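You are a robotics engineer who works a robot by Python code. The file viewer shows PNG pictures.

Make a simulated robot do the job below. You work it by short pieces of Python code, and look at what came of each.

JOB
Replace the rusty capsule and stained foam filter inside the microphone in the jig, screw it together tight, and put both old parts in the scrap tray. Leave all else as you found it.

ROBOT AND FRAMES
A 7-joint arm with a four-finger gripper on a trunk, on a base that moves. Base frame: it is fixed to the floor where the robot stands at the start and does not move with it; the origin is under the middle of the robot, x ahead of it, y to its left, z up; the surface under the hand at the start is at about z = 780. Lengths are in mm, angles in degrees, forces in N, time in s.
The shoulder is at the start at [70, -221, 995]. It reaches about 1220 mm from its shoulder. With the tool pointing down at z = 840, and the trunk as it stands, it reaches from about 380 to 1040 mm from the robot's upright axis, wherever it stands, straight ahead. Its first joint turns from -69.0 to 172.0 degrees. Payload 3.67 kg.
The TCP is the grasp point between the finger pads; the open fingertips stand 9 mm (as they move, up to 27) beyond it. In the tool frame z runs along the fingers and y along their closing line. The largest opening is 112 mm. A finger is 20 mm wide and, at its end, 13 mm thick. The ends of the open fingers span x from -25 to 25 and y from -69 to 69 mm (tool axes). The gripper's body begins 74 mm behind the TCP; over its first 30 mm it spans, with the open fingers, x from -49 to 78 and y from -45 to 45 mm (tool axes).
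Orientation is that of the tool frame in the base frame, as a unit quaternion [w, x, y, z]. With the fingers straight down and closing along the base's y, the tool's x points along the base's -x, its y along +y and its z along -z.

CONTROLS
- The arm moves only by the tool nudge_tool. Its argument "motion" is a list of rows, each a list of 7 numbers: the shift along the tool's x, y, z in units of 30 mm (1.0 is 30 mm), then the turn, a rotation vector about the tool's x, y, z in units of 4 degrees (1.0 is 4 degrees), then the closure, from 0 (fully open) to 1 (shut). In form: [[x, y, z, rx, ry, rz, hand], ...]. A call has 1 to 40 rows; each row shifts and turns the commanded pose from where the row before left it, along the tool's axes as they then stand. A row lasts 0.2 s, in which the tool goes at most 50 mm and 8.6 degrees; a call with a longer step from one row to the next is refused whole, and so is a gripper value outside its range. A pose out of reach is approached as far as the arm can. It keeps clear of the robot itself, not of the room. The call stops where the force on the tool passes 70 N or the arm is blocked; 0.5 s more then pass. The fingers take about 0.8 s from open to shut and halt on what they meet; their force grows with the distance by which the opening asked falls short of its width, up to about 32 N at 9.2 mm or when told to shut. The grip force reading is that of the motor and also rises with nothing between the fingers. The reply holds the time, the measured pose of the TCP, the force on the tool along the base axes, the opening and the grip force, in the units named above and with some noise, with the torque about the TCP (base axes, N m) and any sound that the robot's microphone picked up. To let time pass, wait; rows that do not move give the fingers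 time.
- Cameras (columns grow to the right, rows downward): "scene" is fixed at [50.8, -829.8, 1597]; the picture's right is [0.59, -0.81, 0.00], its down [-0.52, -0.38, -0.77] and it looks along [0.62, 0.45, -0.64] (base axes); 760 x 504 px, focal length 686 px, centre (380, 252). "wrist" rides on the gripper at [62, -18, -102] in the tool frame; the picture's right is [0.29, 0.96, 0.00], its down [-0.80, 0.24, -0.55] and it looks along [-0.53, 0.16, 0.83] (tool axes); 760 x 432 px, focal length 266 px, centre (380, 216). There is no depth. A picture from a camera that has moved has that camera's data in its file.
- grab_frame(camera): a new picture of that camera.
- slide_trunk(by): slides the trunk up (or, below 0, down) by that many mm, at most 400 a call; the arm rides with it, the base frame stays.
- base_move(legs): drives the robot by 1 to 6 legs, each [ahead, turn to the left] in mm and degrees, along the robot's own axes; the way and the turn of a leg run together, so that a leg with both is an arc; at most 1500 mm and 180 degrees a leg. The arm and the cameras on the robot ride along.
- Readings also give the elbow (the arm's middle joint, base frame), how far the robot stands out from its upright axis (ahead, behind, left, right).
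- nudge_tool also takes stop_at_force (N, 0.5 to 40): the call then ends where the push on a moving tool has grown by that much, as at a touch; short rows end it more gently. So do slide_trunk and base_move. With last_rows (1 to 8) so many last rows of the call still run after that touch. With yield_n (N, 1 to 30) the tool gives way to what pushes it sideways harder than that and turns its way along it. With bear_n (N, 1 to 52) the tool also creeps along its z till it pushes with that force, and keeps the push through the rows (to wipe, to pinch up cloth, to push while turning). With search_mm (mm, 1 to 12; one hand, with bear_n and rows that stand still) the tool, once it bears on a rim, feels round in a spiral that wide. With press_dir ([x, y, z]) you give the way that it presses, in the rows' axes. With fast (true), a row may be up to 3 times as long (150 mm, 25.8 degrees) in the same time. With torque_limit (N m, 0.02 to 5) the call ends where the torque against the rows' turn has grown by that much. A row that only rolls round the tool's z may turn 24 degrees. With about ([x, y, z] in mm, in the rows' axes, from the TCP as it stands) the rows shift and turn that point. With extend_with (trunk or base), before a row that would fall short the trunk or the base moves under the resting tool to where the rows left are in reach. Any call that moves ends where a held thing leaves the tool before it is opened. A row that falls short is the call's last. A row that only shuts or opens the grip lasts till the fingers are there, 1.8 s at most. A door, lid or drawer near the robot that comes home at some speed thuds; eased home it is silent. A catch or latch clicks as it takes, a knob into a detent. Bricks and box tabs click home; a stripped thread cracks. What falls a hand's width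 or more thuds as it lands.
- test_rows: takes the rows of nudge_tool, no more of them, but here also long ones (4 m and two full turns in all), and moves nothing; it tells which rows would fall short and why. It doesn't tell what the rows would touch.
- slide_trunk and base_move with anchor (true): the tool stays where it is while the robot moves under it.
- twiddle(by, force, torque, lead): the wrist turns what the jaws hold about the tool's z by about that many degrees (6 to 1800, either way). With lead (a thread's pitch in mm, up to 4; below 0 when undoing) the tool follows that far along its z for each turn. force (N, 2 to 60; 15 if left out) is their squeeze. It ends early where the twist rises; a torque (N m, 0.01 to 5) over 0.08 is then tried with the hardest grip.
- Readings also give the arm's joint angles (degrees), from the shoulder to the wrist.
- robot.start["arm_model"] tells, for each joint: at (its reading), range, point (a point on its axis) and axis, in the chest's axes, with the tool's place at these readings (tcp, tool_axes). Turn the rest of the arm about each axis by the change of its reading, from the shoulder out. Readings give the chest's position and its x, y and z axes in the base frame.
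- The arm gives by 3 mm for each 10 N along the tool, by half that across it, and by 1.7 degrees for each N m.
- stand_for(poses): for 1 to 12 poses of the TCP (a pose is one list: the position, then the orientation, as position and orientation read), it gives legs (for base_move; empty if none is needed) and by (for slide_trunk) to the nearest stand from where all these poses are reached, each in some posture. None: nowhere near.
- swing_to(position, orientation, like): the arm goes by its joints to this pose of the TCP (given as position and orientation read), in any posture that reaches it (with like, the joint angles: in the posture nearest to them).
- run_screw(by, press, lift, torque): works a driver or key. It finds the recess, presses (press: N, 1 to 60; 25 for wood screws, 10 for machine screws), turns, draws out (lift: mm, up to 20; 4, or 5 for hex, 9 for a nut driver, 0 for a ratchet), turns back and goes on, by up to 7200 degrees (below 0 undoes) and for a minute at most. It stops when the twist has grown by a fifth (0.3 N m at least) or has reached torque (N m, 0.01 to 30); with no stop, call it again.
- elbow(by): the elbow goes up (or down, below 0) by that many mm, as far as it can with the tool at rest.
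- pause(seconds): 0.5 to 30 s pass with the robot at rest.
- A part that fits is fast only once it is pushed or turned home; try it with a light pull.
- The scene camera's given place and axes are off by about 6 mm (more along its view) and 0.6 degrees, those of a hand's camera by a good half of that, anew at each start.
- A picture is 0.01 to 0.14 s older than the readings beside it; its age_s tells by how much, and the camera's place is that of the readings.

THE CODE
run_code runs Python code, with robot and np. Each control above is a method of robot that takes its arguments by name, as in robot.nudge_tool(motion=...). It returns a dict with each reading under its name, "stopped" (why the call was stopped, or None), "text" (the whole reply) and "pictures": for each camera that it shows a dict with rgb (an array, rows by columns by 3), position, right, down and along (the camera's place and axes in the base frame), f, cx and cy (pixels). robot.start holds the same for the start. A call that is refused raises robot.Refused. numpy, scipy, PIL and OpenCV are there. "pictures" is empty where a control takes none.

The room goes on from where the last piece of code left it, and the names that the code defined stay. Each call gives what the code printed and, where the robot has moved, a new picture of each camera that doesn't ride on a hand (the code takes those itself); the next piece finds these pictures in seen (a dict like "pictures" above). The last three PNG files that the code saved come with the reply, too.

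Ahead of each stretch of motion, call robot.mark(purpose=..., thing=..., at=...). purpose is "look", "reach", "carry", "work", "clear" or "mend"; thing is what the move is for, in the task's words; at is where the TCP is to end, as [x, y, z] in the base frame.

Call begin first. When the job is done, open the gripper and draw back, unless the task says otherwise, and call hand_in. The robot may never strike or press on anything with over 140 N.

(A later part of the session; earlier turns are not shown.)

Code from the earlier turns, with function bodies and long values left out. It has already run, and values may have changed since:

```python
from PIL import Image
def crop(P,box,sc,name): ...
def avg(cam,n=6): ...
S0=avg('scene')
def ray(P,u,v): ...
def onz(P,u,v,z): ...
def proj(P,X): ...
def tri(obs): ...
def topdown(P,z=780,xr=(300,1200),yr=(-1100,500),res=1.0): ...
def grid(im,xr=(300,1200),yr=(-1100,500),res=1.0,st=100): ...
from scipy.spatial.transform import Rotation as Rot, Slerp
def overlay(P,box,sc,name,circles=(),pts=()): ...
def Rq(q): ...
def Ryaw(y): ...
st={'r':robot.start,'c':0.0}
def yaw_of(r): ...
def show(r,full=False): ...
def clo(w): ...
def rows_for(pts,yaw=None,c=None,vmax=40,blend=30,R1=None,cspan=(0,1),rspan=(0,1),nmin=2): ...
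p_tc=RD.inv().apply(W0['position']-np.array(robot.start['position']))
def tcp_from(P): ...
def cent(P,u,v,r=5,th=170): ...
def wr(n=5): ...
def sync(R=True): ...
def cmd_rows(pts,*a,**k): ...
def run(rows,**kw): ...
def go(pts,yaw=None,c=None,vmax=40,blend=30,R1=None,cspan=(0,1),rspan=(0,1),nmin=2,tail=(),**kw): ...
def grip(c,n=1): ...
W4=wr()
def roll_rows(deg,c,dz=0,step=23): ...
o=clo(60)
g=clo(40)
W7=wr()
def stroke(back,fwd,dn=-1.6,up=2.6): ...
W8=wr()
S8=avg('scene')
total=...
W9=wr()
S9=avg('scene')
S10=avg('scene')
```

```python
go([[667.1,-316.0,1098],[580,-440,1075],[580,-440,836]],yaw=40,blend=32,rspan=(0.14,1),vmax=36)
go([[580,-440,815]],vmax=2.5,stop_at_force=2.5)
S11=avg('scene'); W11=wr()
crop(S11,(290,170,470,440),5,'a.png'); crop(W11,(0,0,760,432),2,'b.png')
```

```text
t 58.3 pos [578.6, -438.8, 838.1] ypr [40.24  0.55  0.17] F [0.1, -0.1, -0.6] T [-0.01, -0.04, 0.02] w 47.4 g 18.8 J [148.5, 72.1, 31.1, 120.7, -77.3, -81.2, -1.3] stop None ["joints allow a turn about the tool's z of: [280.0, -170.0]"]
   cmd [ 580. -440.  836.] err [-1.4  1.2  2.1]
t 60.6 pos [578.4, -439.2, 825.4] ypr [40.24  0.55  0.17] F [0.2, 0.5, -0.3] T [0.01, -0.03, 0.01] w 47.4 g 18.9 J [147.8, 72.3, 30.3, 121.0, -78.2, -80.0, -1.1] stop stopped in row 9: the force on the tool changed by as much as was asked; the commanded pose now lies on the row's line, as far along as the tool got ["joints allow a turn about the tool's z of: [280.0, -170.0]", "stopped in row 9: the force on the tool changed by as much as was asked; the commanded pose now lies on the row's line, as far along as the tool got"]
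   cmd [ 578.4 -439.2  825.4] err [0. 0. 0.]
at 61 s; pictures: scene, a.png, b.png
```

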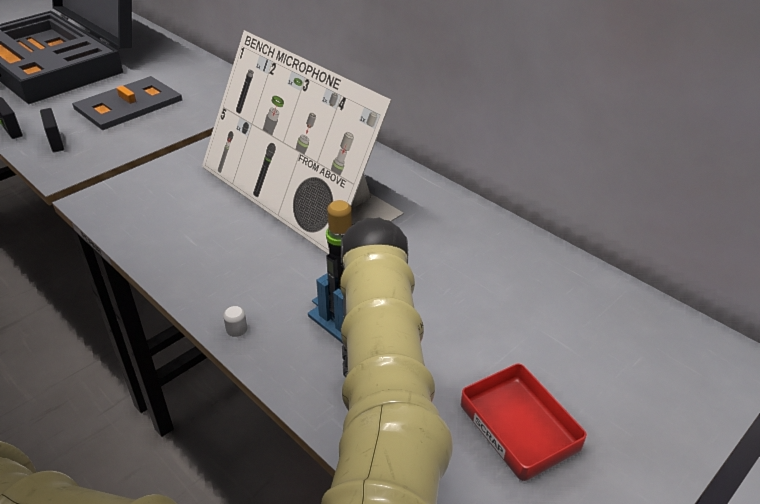

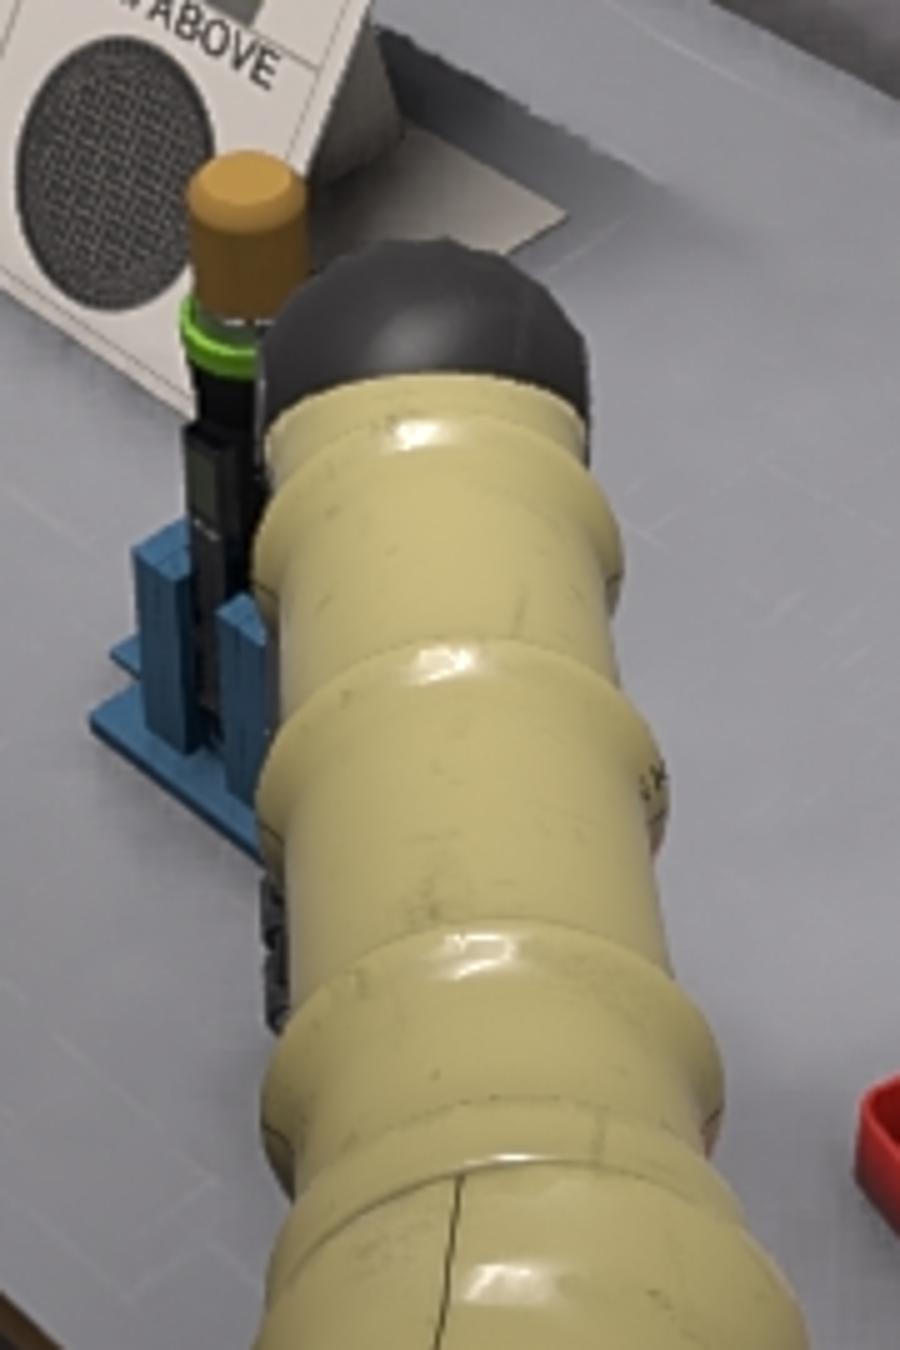

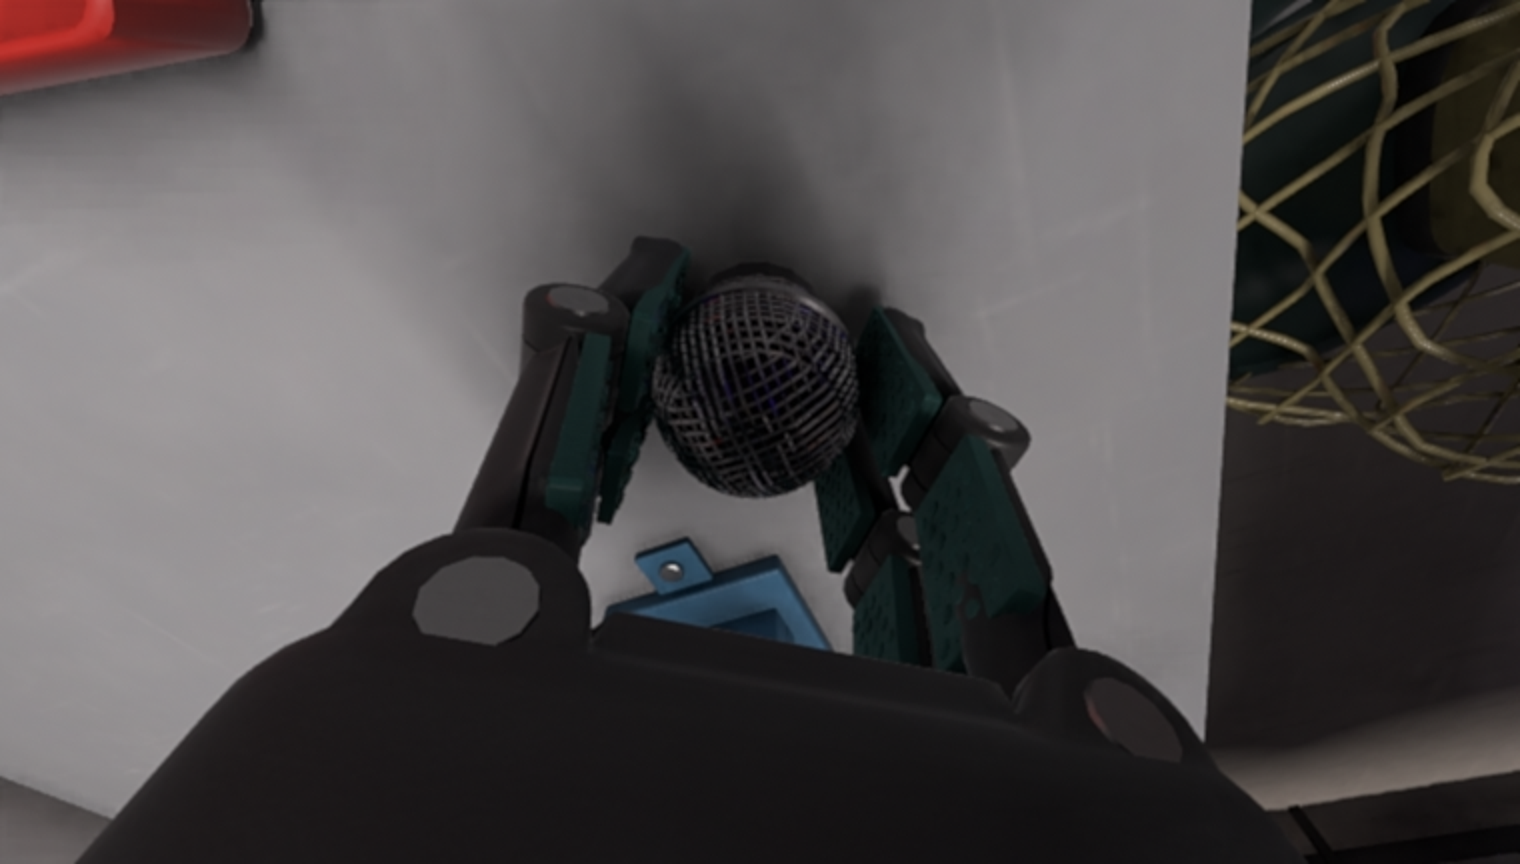

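```python
def run(rows,**kw):
    r=robot.nudge_tool(motion=rows,**kw)
    ps=[st['p'].copy()]; Rs=[st['R']]
    for q in rows:
        ps.append(ps[-1]+Rs[-1].apply(np.array(q[:3])*30)); Rs.append(Rs[-1]*Rot.from_rotvec(np.array(q[3:6])*4,degrees=True))
    st['p']=ps[-1]; st['R']=Rs[-1]; st['c']=rows[-1][6]; show(r)
    m=np.array(r['position']); Rm=Rq(r['orientation'])
    if r['stopped']:
        best=None
        for i,q in enumerate(rows):
            for t in np.linspace(0,1,21):
                p=ps[i]+(ps[i+1]-ps[i])*t; R=Rs[i]*Rot.from_rotvec(np.array(q[3:6])*4*t,degrees=True)
                e=np.sum((p-m)**2)+np.degrees((R.inv()*Rm).magnitude())**2
                if best is None or e<best[0]: best=(e,p,R,q[6])
        st['p'],st['R'],st['c']=best[1:]
    if 'bear_n' in kw: st['p']=np.array([*st['p'][:2],m[2]])
    print('   cmd',st['p'],'err',m-st['p'])
    return r
st['p']=np.array([580,-440,825.0]); st['R']=Ryaw(40)
GRILLE=np.array([578.4,-439.2,825.4])
robot.mark(purpose='clear',thing='microphone grille',at=[580,-440,900])
grip(clo(60))
robot.mark(purpose='reach',thing='stained foam filter',at=[665,-315,1008])
go([[580,-440,1085],[665,-315,1085],[665,-315,1050]],yaw=40,blend=50)
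S12=avg('scene'); W12=wr()
overlay(S12,(280,120,420,420),4,'a.png',[(664,-315.5,z,r) for z,r in ((1014,16.5),(975,16.5))]); overlay(W12,(0,0,760,432),2,'b.png')
overlay(W12,(310,60,450,220),7,'c.png',[(666,-316,z,r) for z,r in ((1008,16.5),(972,16.5))])
```

```text
t 61.3 pos [578.9, -438.9, 825.5] ypr [40.13  0.18 -0.19] F [-0.3, -0.6, -0.1] T [-0.01, -0.01, -0.03] w 60.6 g 0.1 J [147.8, 72.1, 30.3, 121.1, -78.6, -79.9, -0.8] stop None ['mean force: [-0.05, 0.21, 0.43]', "joints allow a turn about the tool's z of: [280.0, -170.0]"]
   cmd [ 580. -440.  825.] err [-1.1  1.1  0.5]
t 64.3 pos [664.9, -315.2, 1048.7] ypr [40.24  0.32 -0.12] F [0.1, 0.0, 0.2] T [0.01, 0.03, 0.01] w 60.6 g 0.2 J [146.8, 50.4, 47.0, 105.5, -57.2, -87.7, 0.8] stop None ["joints allow a turn about the tool's z of: [240.0, -180.0]"]
   cmd [ 665. -315. 1050.] err [-0.1 -0.2 -1.3]
at 64 s; pictures: scene, a.png, b.png, c.png
```

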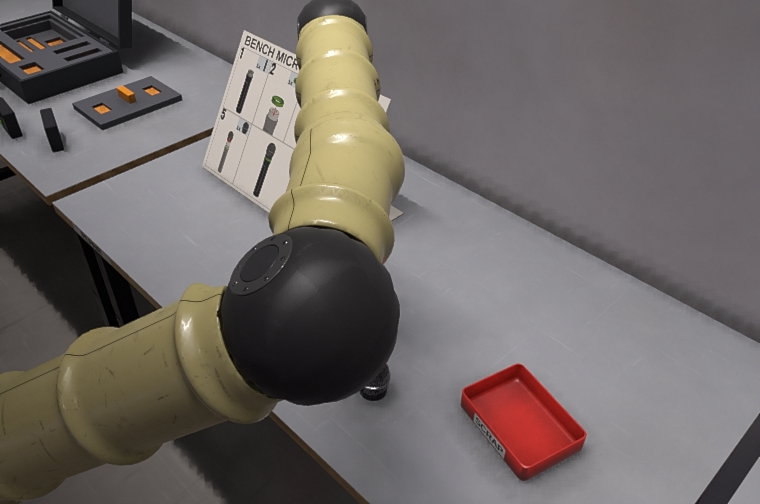

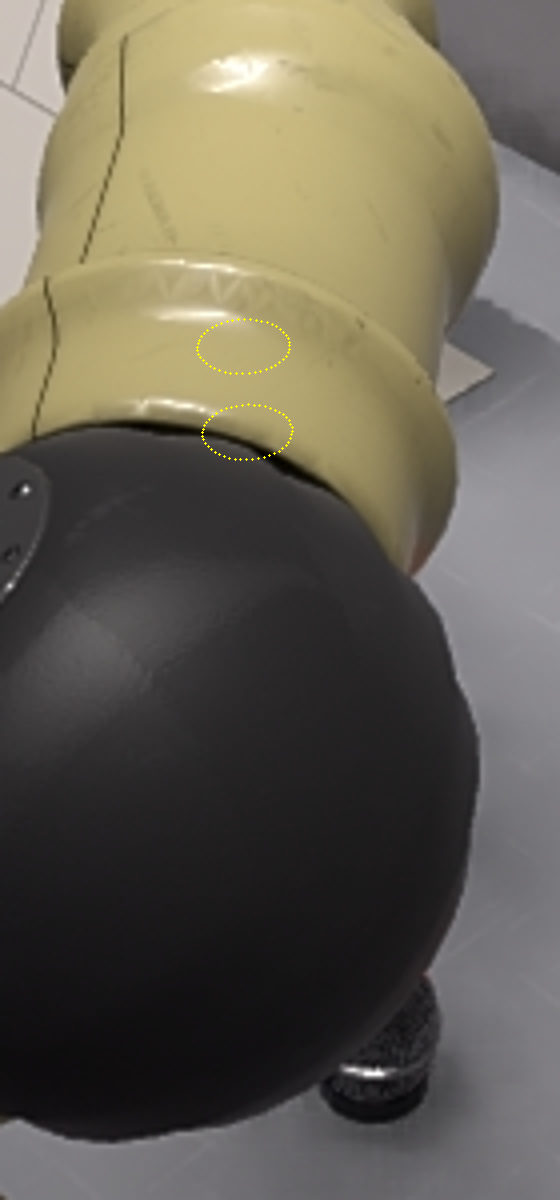

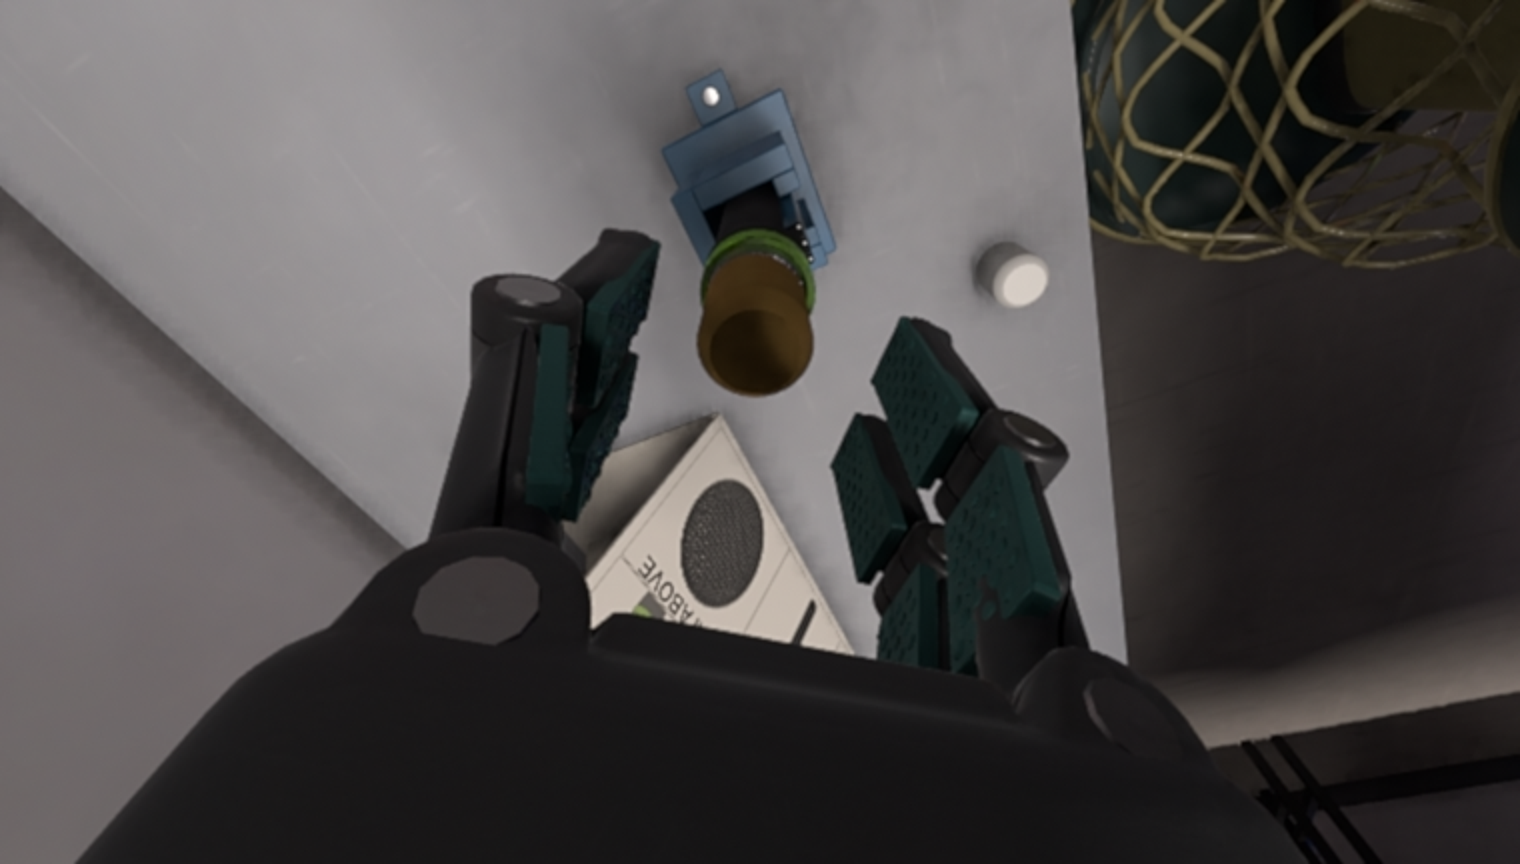

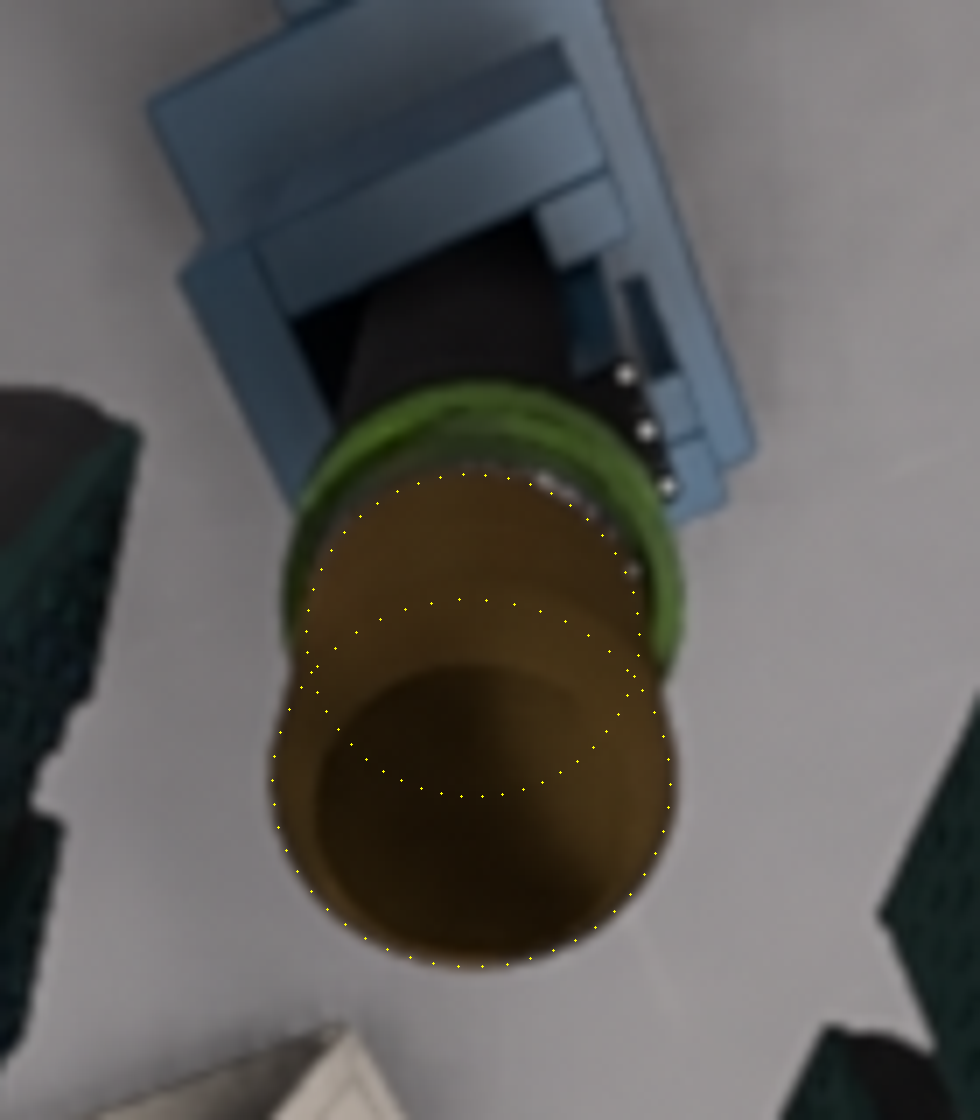

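```python
p_tc0=p_tc.copy(); p_tc=p_tc0+np.array([-0.8,1.25,0])
go([[665.7,-314.5,1009]],c=clo(42),vmax=20,tail=[clo(28)]*3)
W13=wr()
robot.mark(purpose='work',thing='stained foam filter (pull off)',at=[665.7,-314.5,1060])
go([[665.7,-314.5,1021]],vmax=5,tail=[clo(28)]*3)
W14=wr()
Image.fromarray(np.hstack([W13['rgb'][60:260,310:450],W14['rgb'][60:260,310:450]])).resize((1400,1000),Image.BICUBIC).save('a.png')
```

```text
t 66.3 pos [665.4, -315.6, 1008.0] ypr [40.24  0.32 -0.12] F [0.8, 0.6, 0.3] T [0.02, 0.04, 0.0] w 32.2 g 11.7 J [145.4, 51.0, 45.1, 107.9, -59.1, -84.0, 1.6] stop None ['mean force: [-0.29, 0.02, 0.12]', "joints allow a turn about the tool's z of: [240.0, -180.0]"]
   cmd [ 665.7 -314.5 1009. ] err [-0.3 -1.1 -1. ]
t 67.8 pos [664.2, -315.6, 1019.3] ypr [40.24  0.32 -0.12] F [0.4, -0.8, 0.4] T [0.0, 0.02, 0.01] w 32.2 g 12.3 J [145.4, 51.1, 46.2, 107.3, -58.8, -85.3, 1.6] stop None ['mean force: [0.24, -0.03, -0.02]', "joints allow a turn about the tool's z of: [240.0, -180.0]"]
   cmd [ 665.7 -314.5 1021. ] err [-1.5 -1.1 -1.7]
at 68 s; pictures: scene, a.png
```

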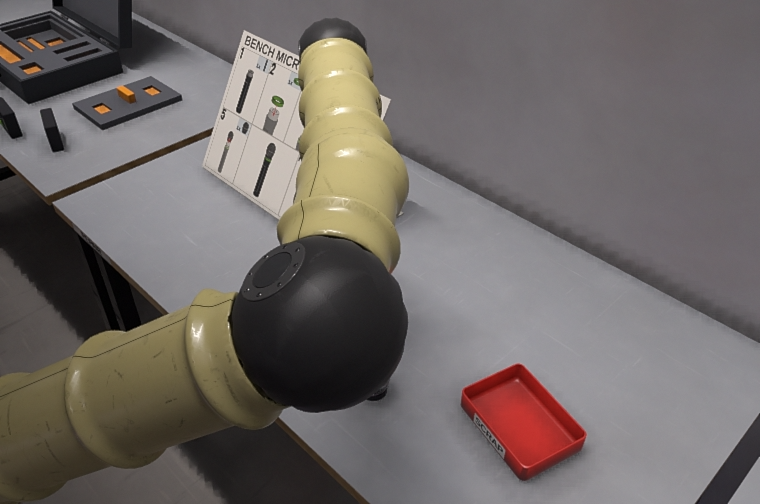

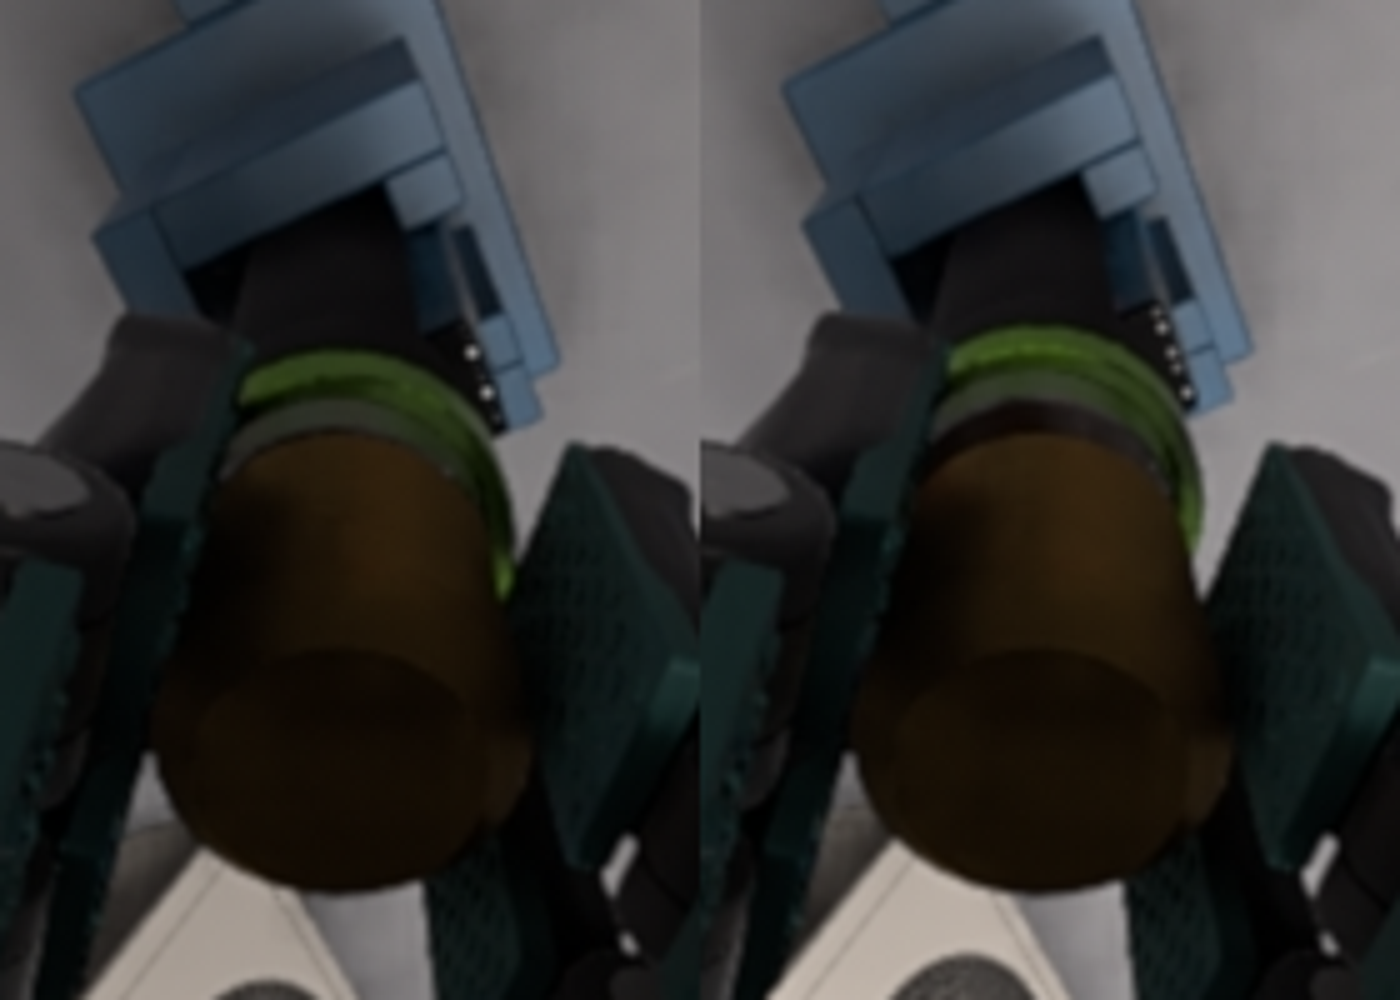

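```python
cs=[(924/2,780/2),(1040/2,728/2),(1172/2,870/2),(1046/2,938/2)]
cw=[(1055/2,445/2),(1222/2,362/2),(1267/2,495/2),(1120/2,557/2)]
T=[tri([(S0,*a),(W4,*b)]) for a,b in zip(cs,cw)]
for t in T: print(t)
TC=np.mean([t[0] for t in T],0); print(TC)
print([onz(S0,u/2,v/2,783) for u,v in ((1046,960),)])
```

```text
(array([ 629.03, -557.57,  814.68]), [1.92, 1.92])
(array([ 722.3 , -602.46,  815.18]), [2.62, 2.62])
(array([ 664.96, -730.96,  810.27]), [1.76, 1.76])
(array([ 568.46, -686.19,  809.83]), [2.4, 2.4])
[ 646.19 -644.3   812.49]
[array([ 568.83, -687.59,  783.  ])]
at 68 s; pictures: none, as the robot has not moved
```

```python
robot.mark(purpose='carry',thing='stained foam filter',at=[657,-620.5,820])
rows,_=cmd_rows([[665.7,-314.5,1090],[657,-620.5,1010],[657,-620.5,830]],-25,None,40,32,None,(0,1),(0.1,0.9))
print(robot.test_rows(motion=rows)['text'])
run(rows)
S15=avg('scene'); W15=wr()
crop(S15,(300,180,380,280),11,'a.png'); crop(W15,(0,0,760,432),2,'b.png')
```

```text
every row is in reach
t 71.4 pos [654.9, -621.3, 828.8] ypr [-24.82   0.17   0.27] F [0.5, 0.5, 0.0] T [0.0, -0.01, -0.01] w 32.2 g 11.9 J [147.3, 72.9, 26.5, 98.2, -76.4, -81.0, 40.5] stop None ["joints allow a turn about the tool's z of: [230.0, -210.0]"]
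   cmd [ 657.  -620.5  830. ] err [-2.1 -0.8 -1.2]
at 71 s; pictures: scene, a.png, b.png
```

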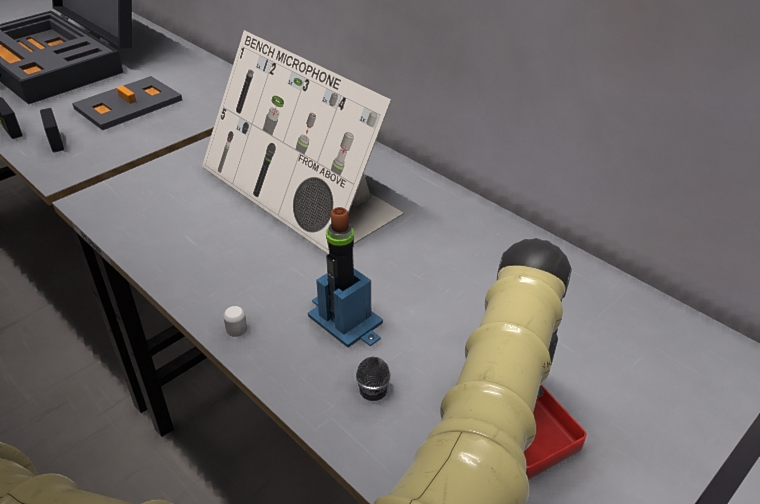

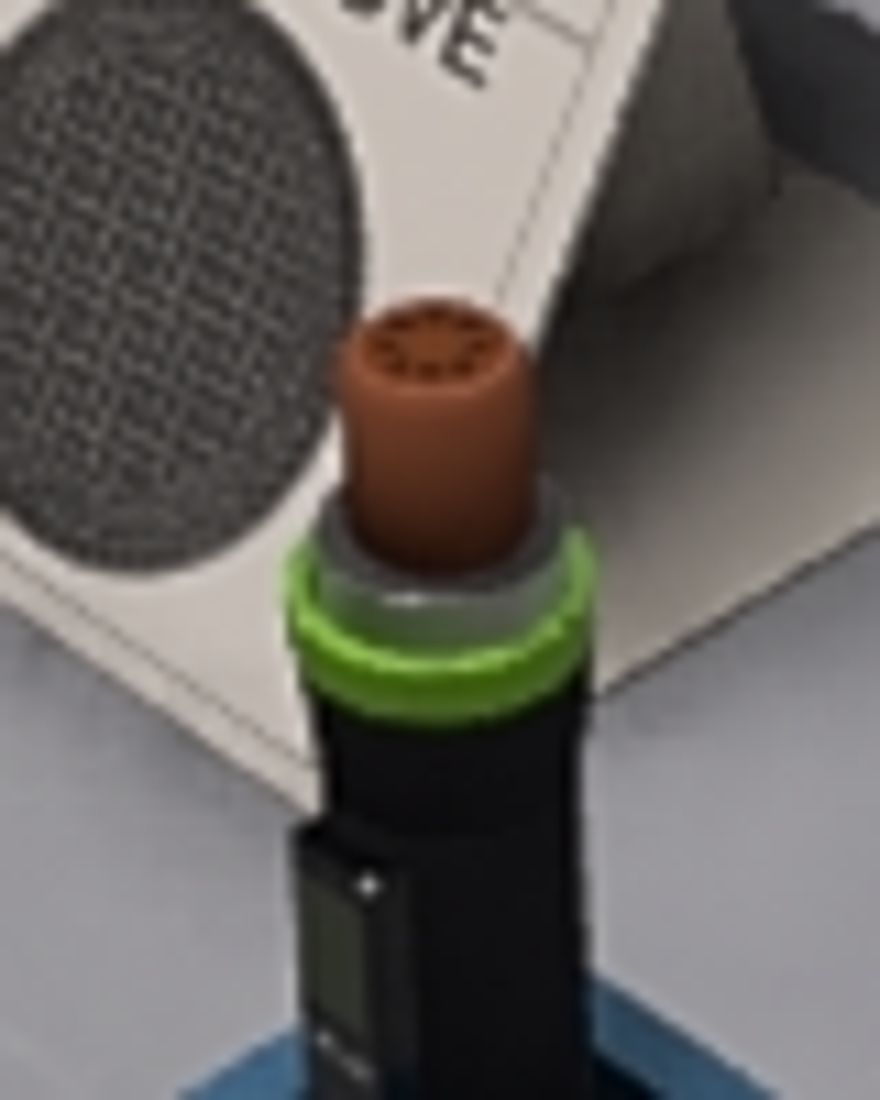

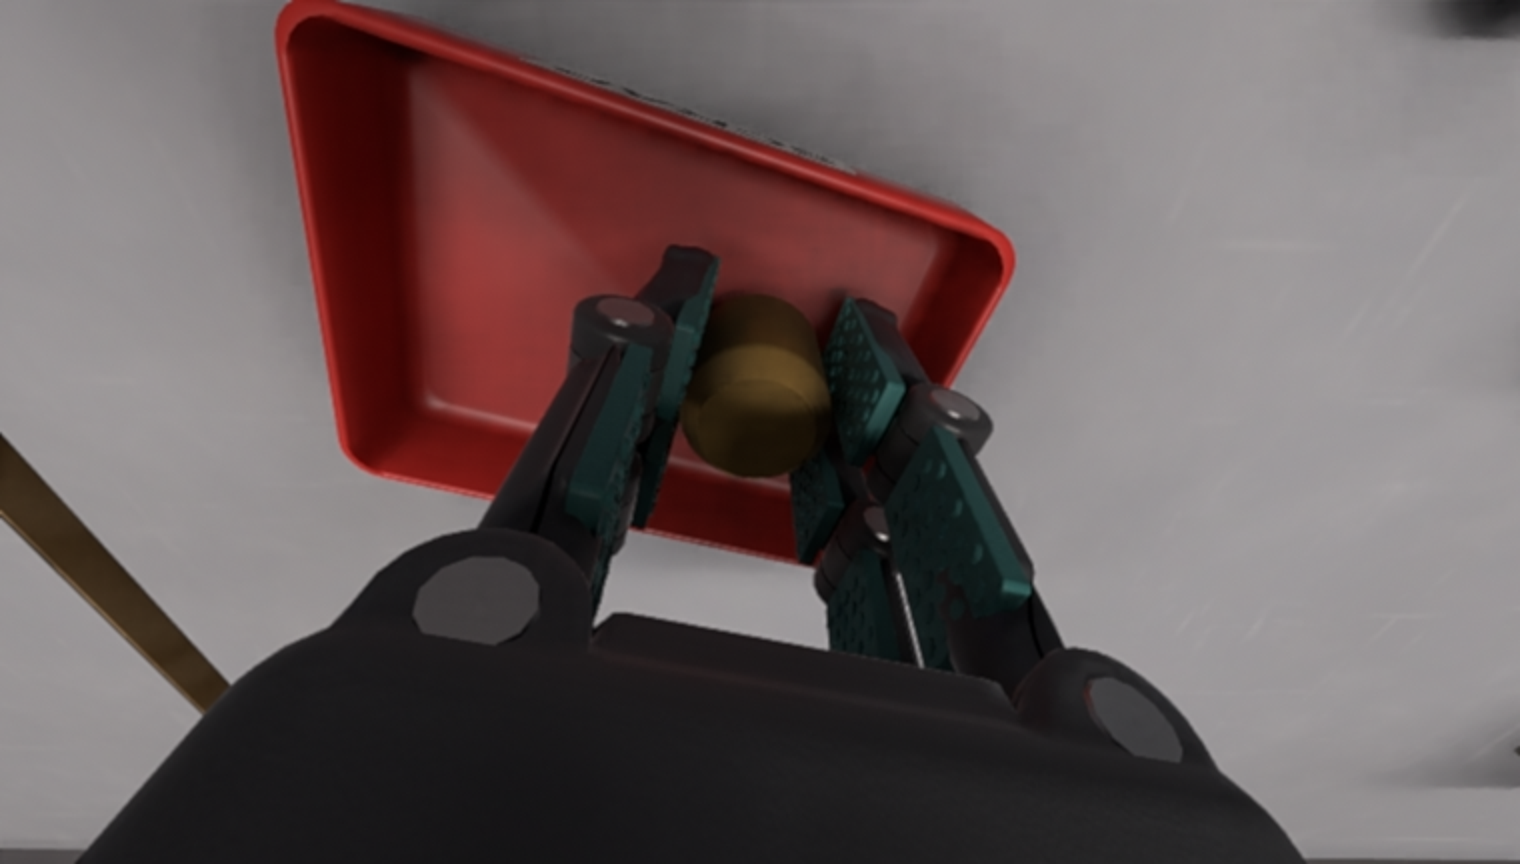

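```python
r=go([[657,-620.5,815]],vmax=2.5,stop_at_force=2)
robot.mark(purpose='clear',thing='stained foam filter',at=[657,-620.5,880])
grip(clo(44))
robot.mark(purpose='reach',thing='rusty capsule',at=[665,-315,1007])
go([[657,-620.5,960],[664,-370,1075],[665,-315,1075],[665,-315,1042]],yaw=0,blend=50,rspan=(0.15,0.95))
W16=wr(); S16=avg('scene')
overlay(W16,(310,60,450,220),7,'a.png',[(665,-315,z,r) for z,r in ((1002,13.2),(973,17.3),(965,20.5))])
overlay(S15,(300,180,380,280),11,'b.png',[(663,-314.5,z,r) for z,r in ((1005,13.2),(976,17.3),(967,20.5))])
```

```text
t 73.6 pos [655.9, -620.1, 816.0] ypr [-24.82   0.17   0.27] F [-0.3, 0.4, -0.6] T [0.01, -0.03, -0.01] w 32.2 g 12.7 J [146.5, 72.8, 26.0, 98.2, -76.6, -79.8, 40.5] stop stopped in row 8: the force on the tool changed by as much as was asked; the commanded pose now lies on the row's line, as far along as the tool got ["joints allow a turn about the tool's z of: [230.0, -210.0]", "stopped in row 8: the force on the tool changed by as much as was asked; the commanded pose now lies on the row's line, as far along as the tool got"]
   cmd [ 657.  -620.5  816. ] err [-1.1  0.4 -0. ]
t 74.1 pos [656.1, -622.0, 816.9] ypr [-24.82   0.15   0.38] F [0.3, -0.8, 0.1] T [0.0, 0.0, -0.01] w 44.1 g 0.0 J [146.5, 72.8, 26.0, 98.1, -76.5, -79.8, 40.4] stop None ['mean force: [0.23, 0.03, 0.0]', "joints allow a turn about the tool's z of: [230.0, -210.0]"]
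   cmd [ 657.  -620.5  816. ] err [-0.9 -1.5  0.9]
t 77.6 pos [665.0, -314.2, 1042.9] ypr [ 0.46  0.11 -0.12] F [0.6, 0.2, 0.4] T [0.02, 0.03, 0.02] w 44.1 g 0.0 J [149.2, 49.0, 42.7, 106.1, -55.7, -84.7, 39.4] stop None ["joints allow a turn about the tool's z of: [200.0, -220.0]"]
   cmd [ 665. -315. 1042.] err [0.  0.8 0.9]
at 78 s; pictures: scene, a.png, b.png
```

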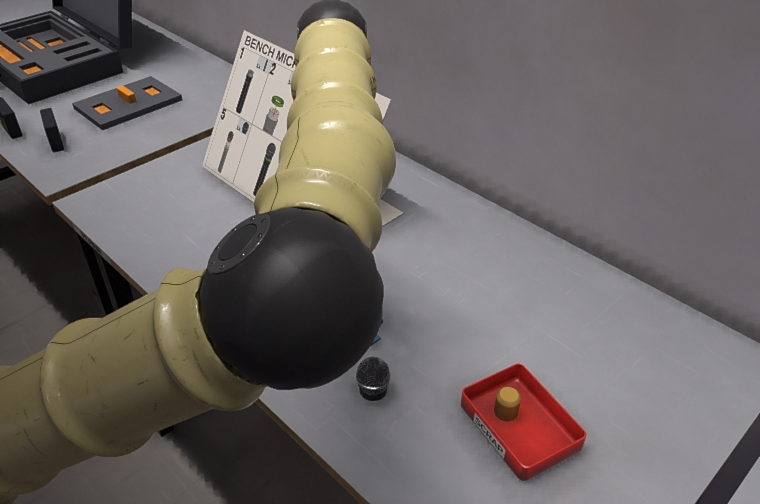

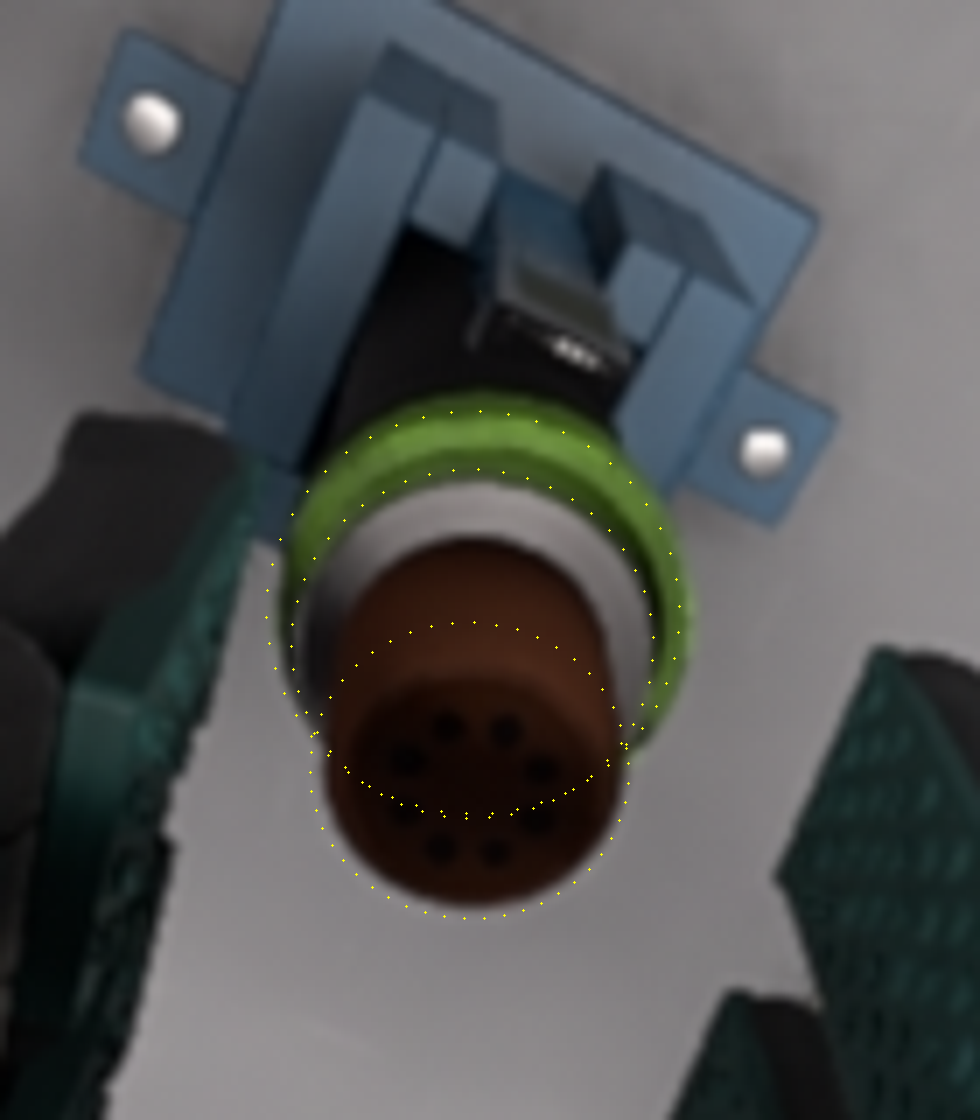

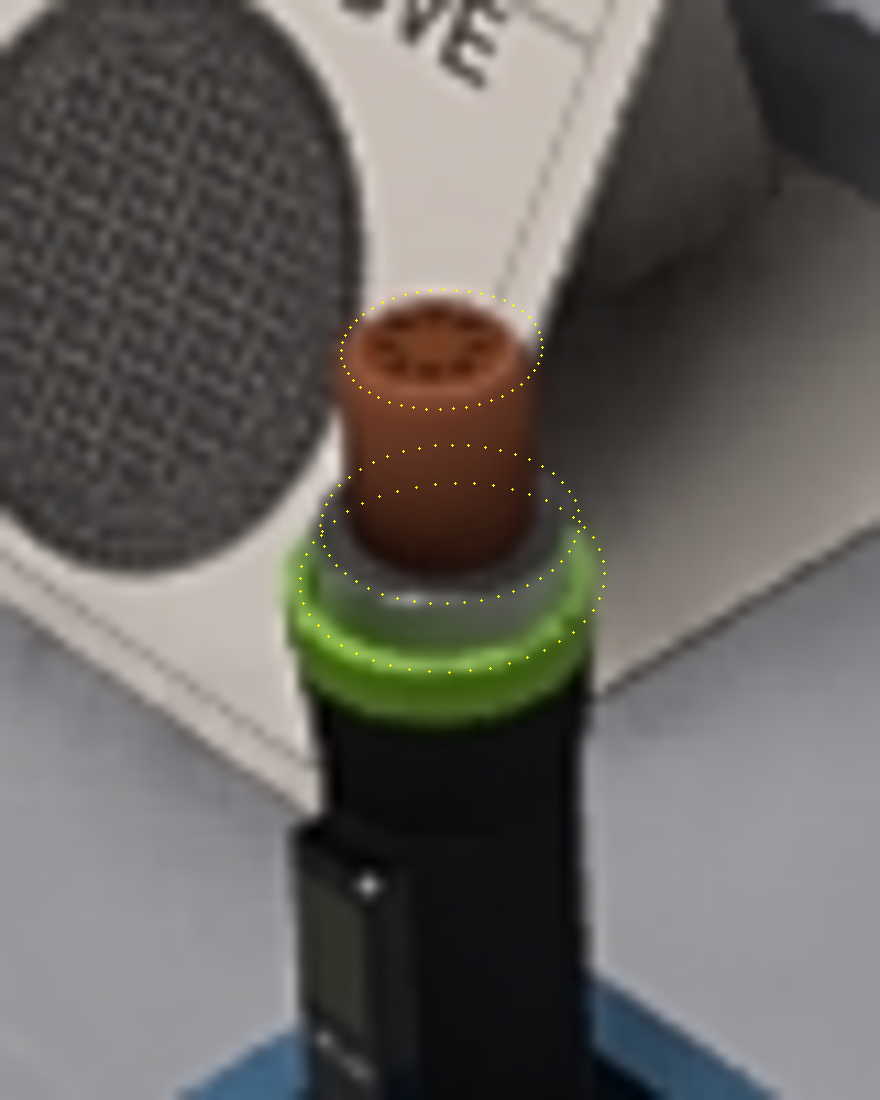

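```python
gc=clo(17)
go([[665.4,-315.4,1007.5]],c=clo(34),vmax=18,tail=[gc]*3)
W17=wr()
robot.mark(purpose='work',thing='rusty capsule (unlock)',at=[665.4,-315.4,1010])
r=run(roll_rows(-100,gc,dz=2.5,step=6),torque_limit=0.15)
W18=wr()
def gam(a,g=0.6): return (255*(a/255.)**g).astype(np.uint8)
Image.fromarray(gam(np.hstack([W17['rgb'][60:260,310:450],W18['rgb'][60:260,310:450]]))).resize((1400,1000),Image.BICUBIC).save('a.png')
```

```text
t 79.3 pos [665.1, -315.4, 1009.6] ypr [-0.    0.23  0.23] F [0.1, -0.4, 0.1] T [0.0, 0.01, -0.01] w 23.8 g 19.6 J [147.5, 49.9, 42.0, 108.1, -57.7, -82.2, 40.8] stop None ['mean force: [0.1, -0.24, -0.37]', "joints allow a turn about the tool's z of: [200.0, -220.0]"]
   cmd [ 665.4 -315.4 1007.5] err [-0.3  0.   2.1]
t 80.4 pos [665.0, -315.6, 1009.7] ypr [ 8.38  0.11 -0.12] F [-0.2, -1.2, 0.6] T [-0.16, -0.01, 0.03] w 23.6 g 18.5 J [147.3, 50.0, 42.3, 108.1, -58.0, -82.4, 32.6] stop stopped in row 4: the torque grew by the amount asked; the commanded pose is now the measured one ["joints allow a turn about the tool's z of: [210.0, -210.0]", 'stopped in row 4: the torque grew by the amount asked; the commanded pose is now the measured one']
   cmd [ 665.4  -315.4  1007.71] err [-0.4  -0.2   1.99]
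at 80 s; pictures: scene, a.png
```

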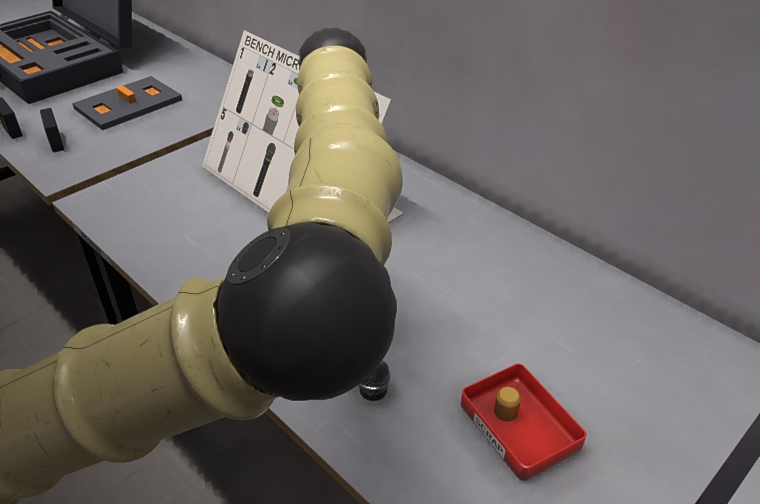

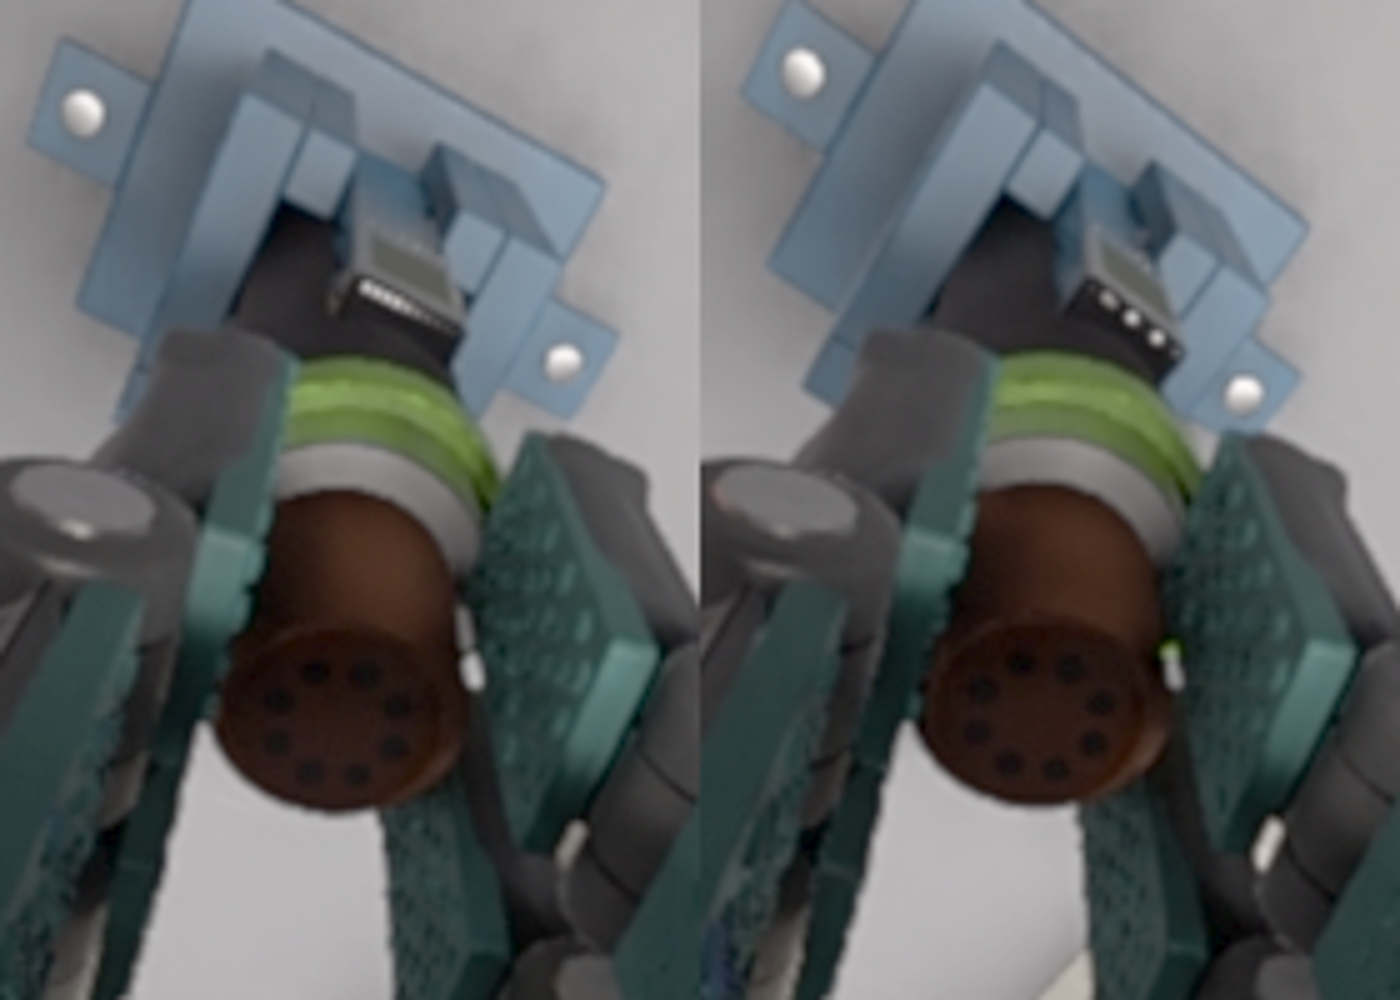

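```python
sync()
Wc=avg('wrist',16); crop(Wc,(400,180,680,400),5,'a.png')
Sc=S15; crop(Sc,(285,100,335,160),18,'b.png'); crop(Sc,(205,105,265,180),14,'c.png')
```

```text
at 80 s; pictures: a.png, b.png, c.png
```

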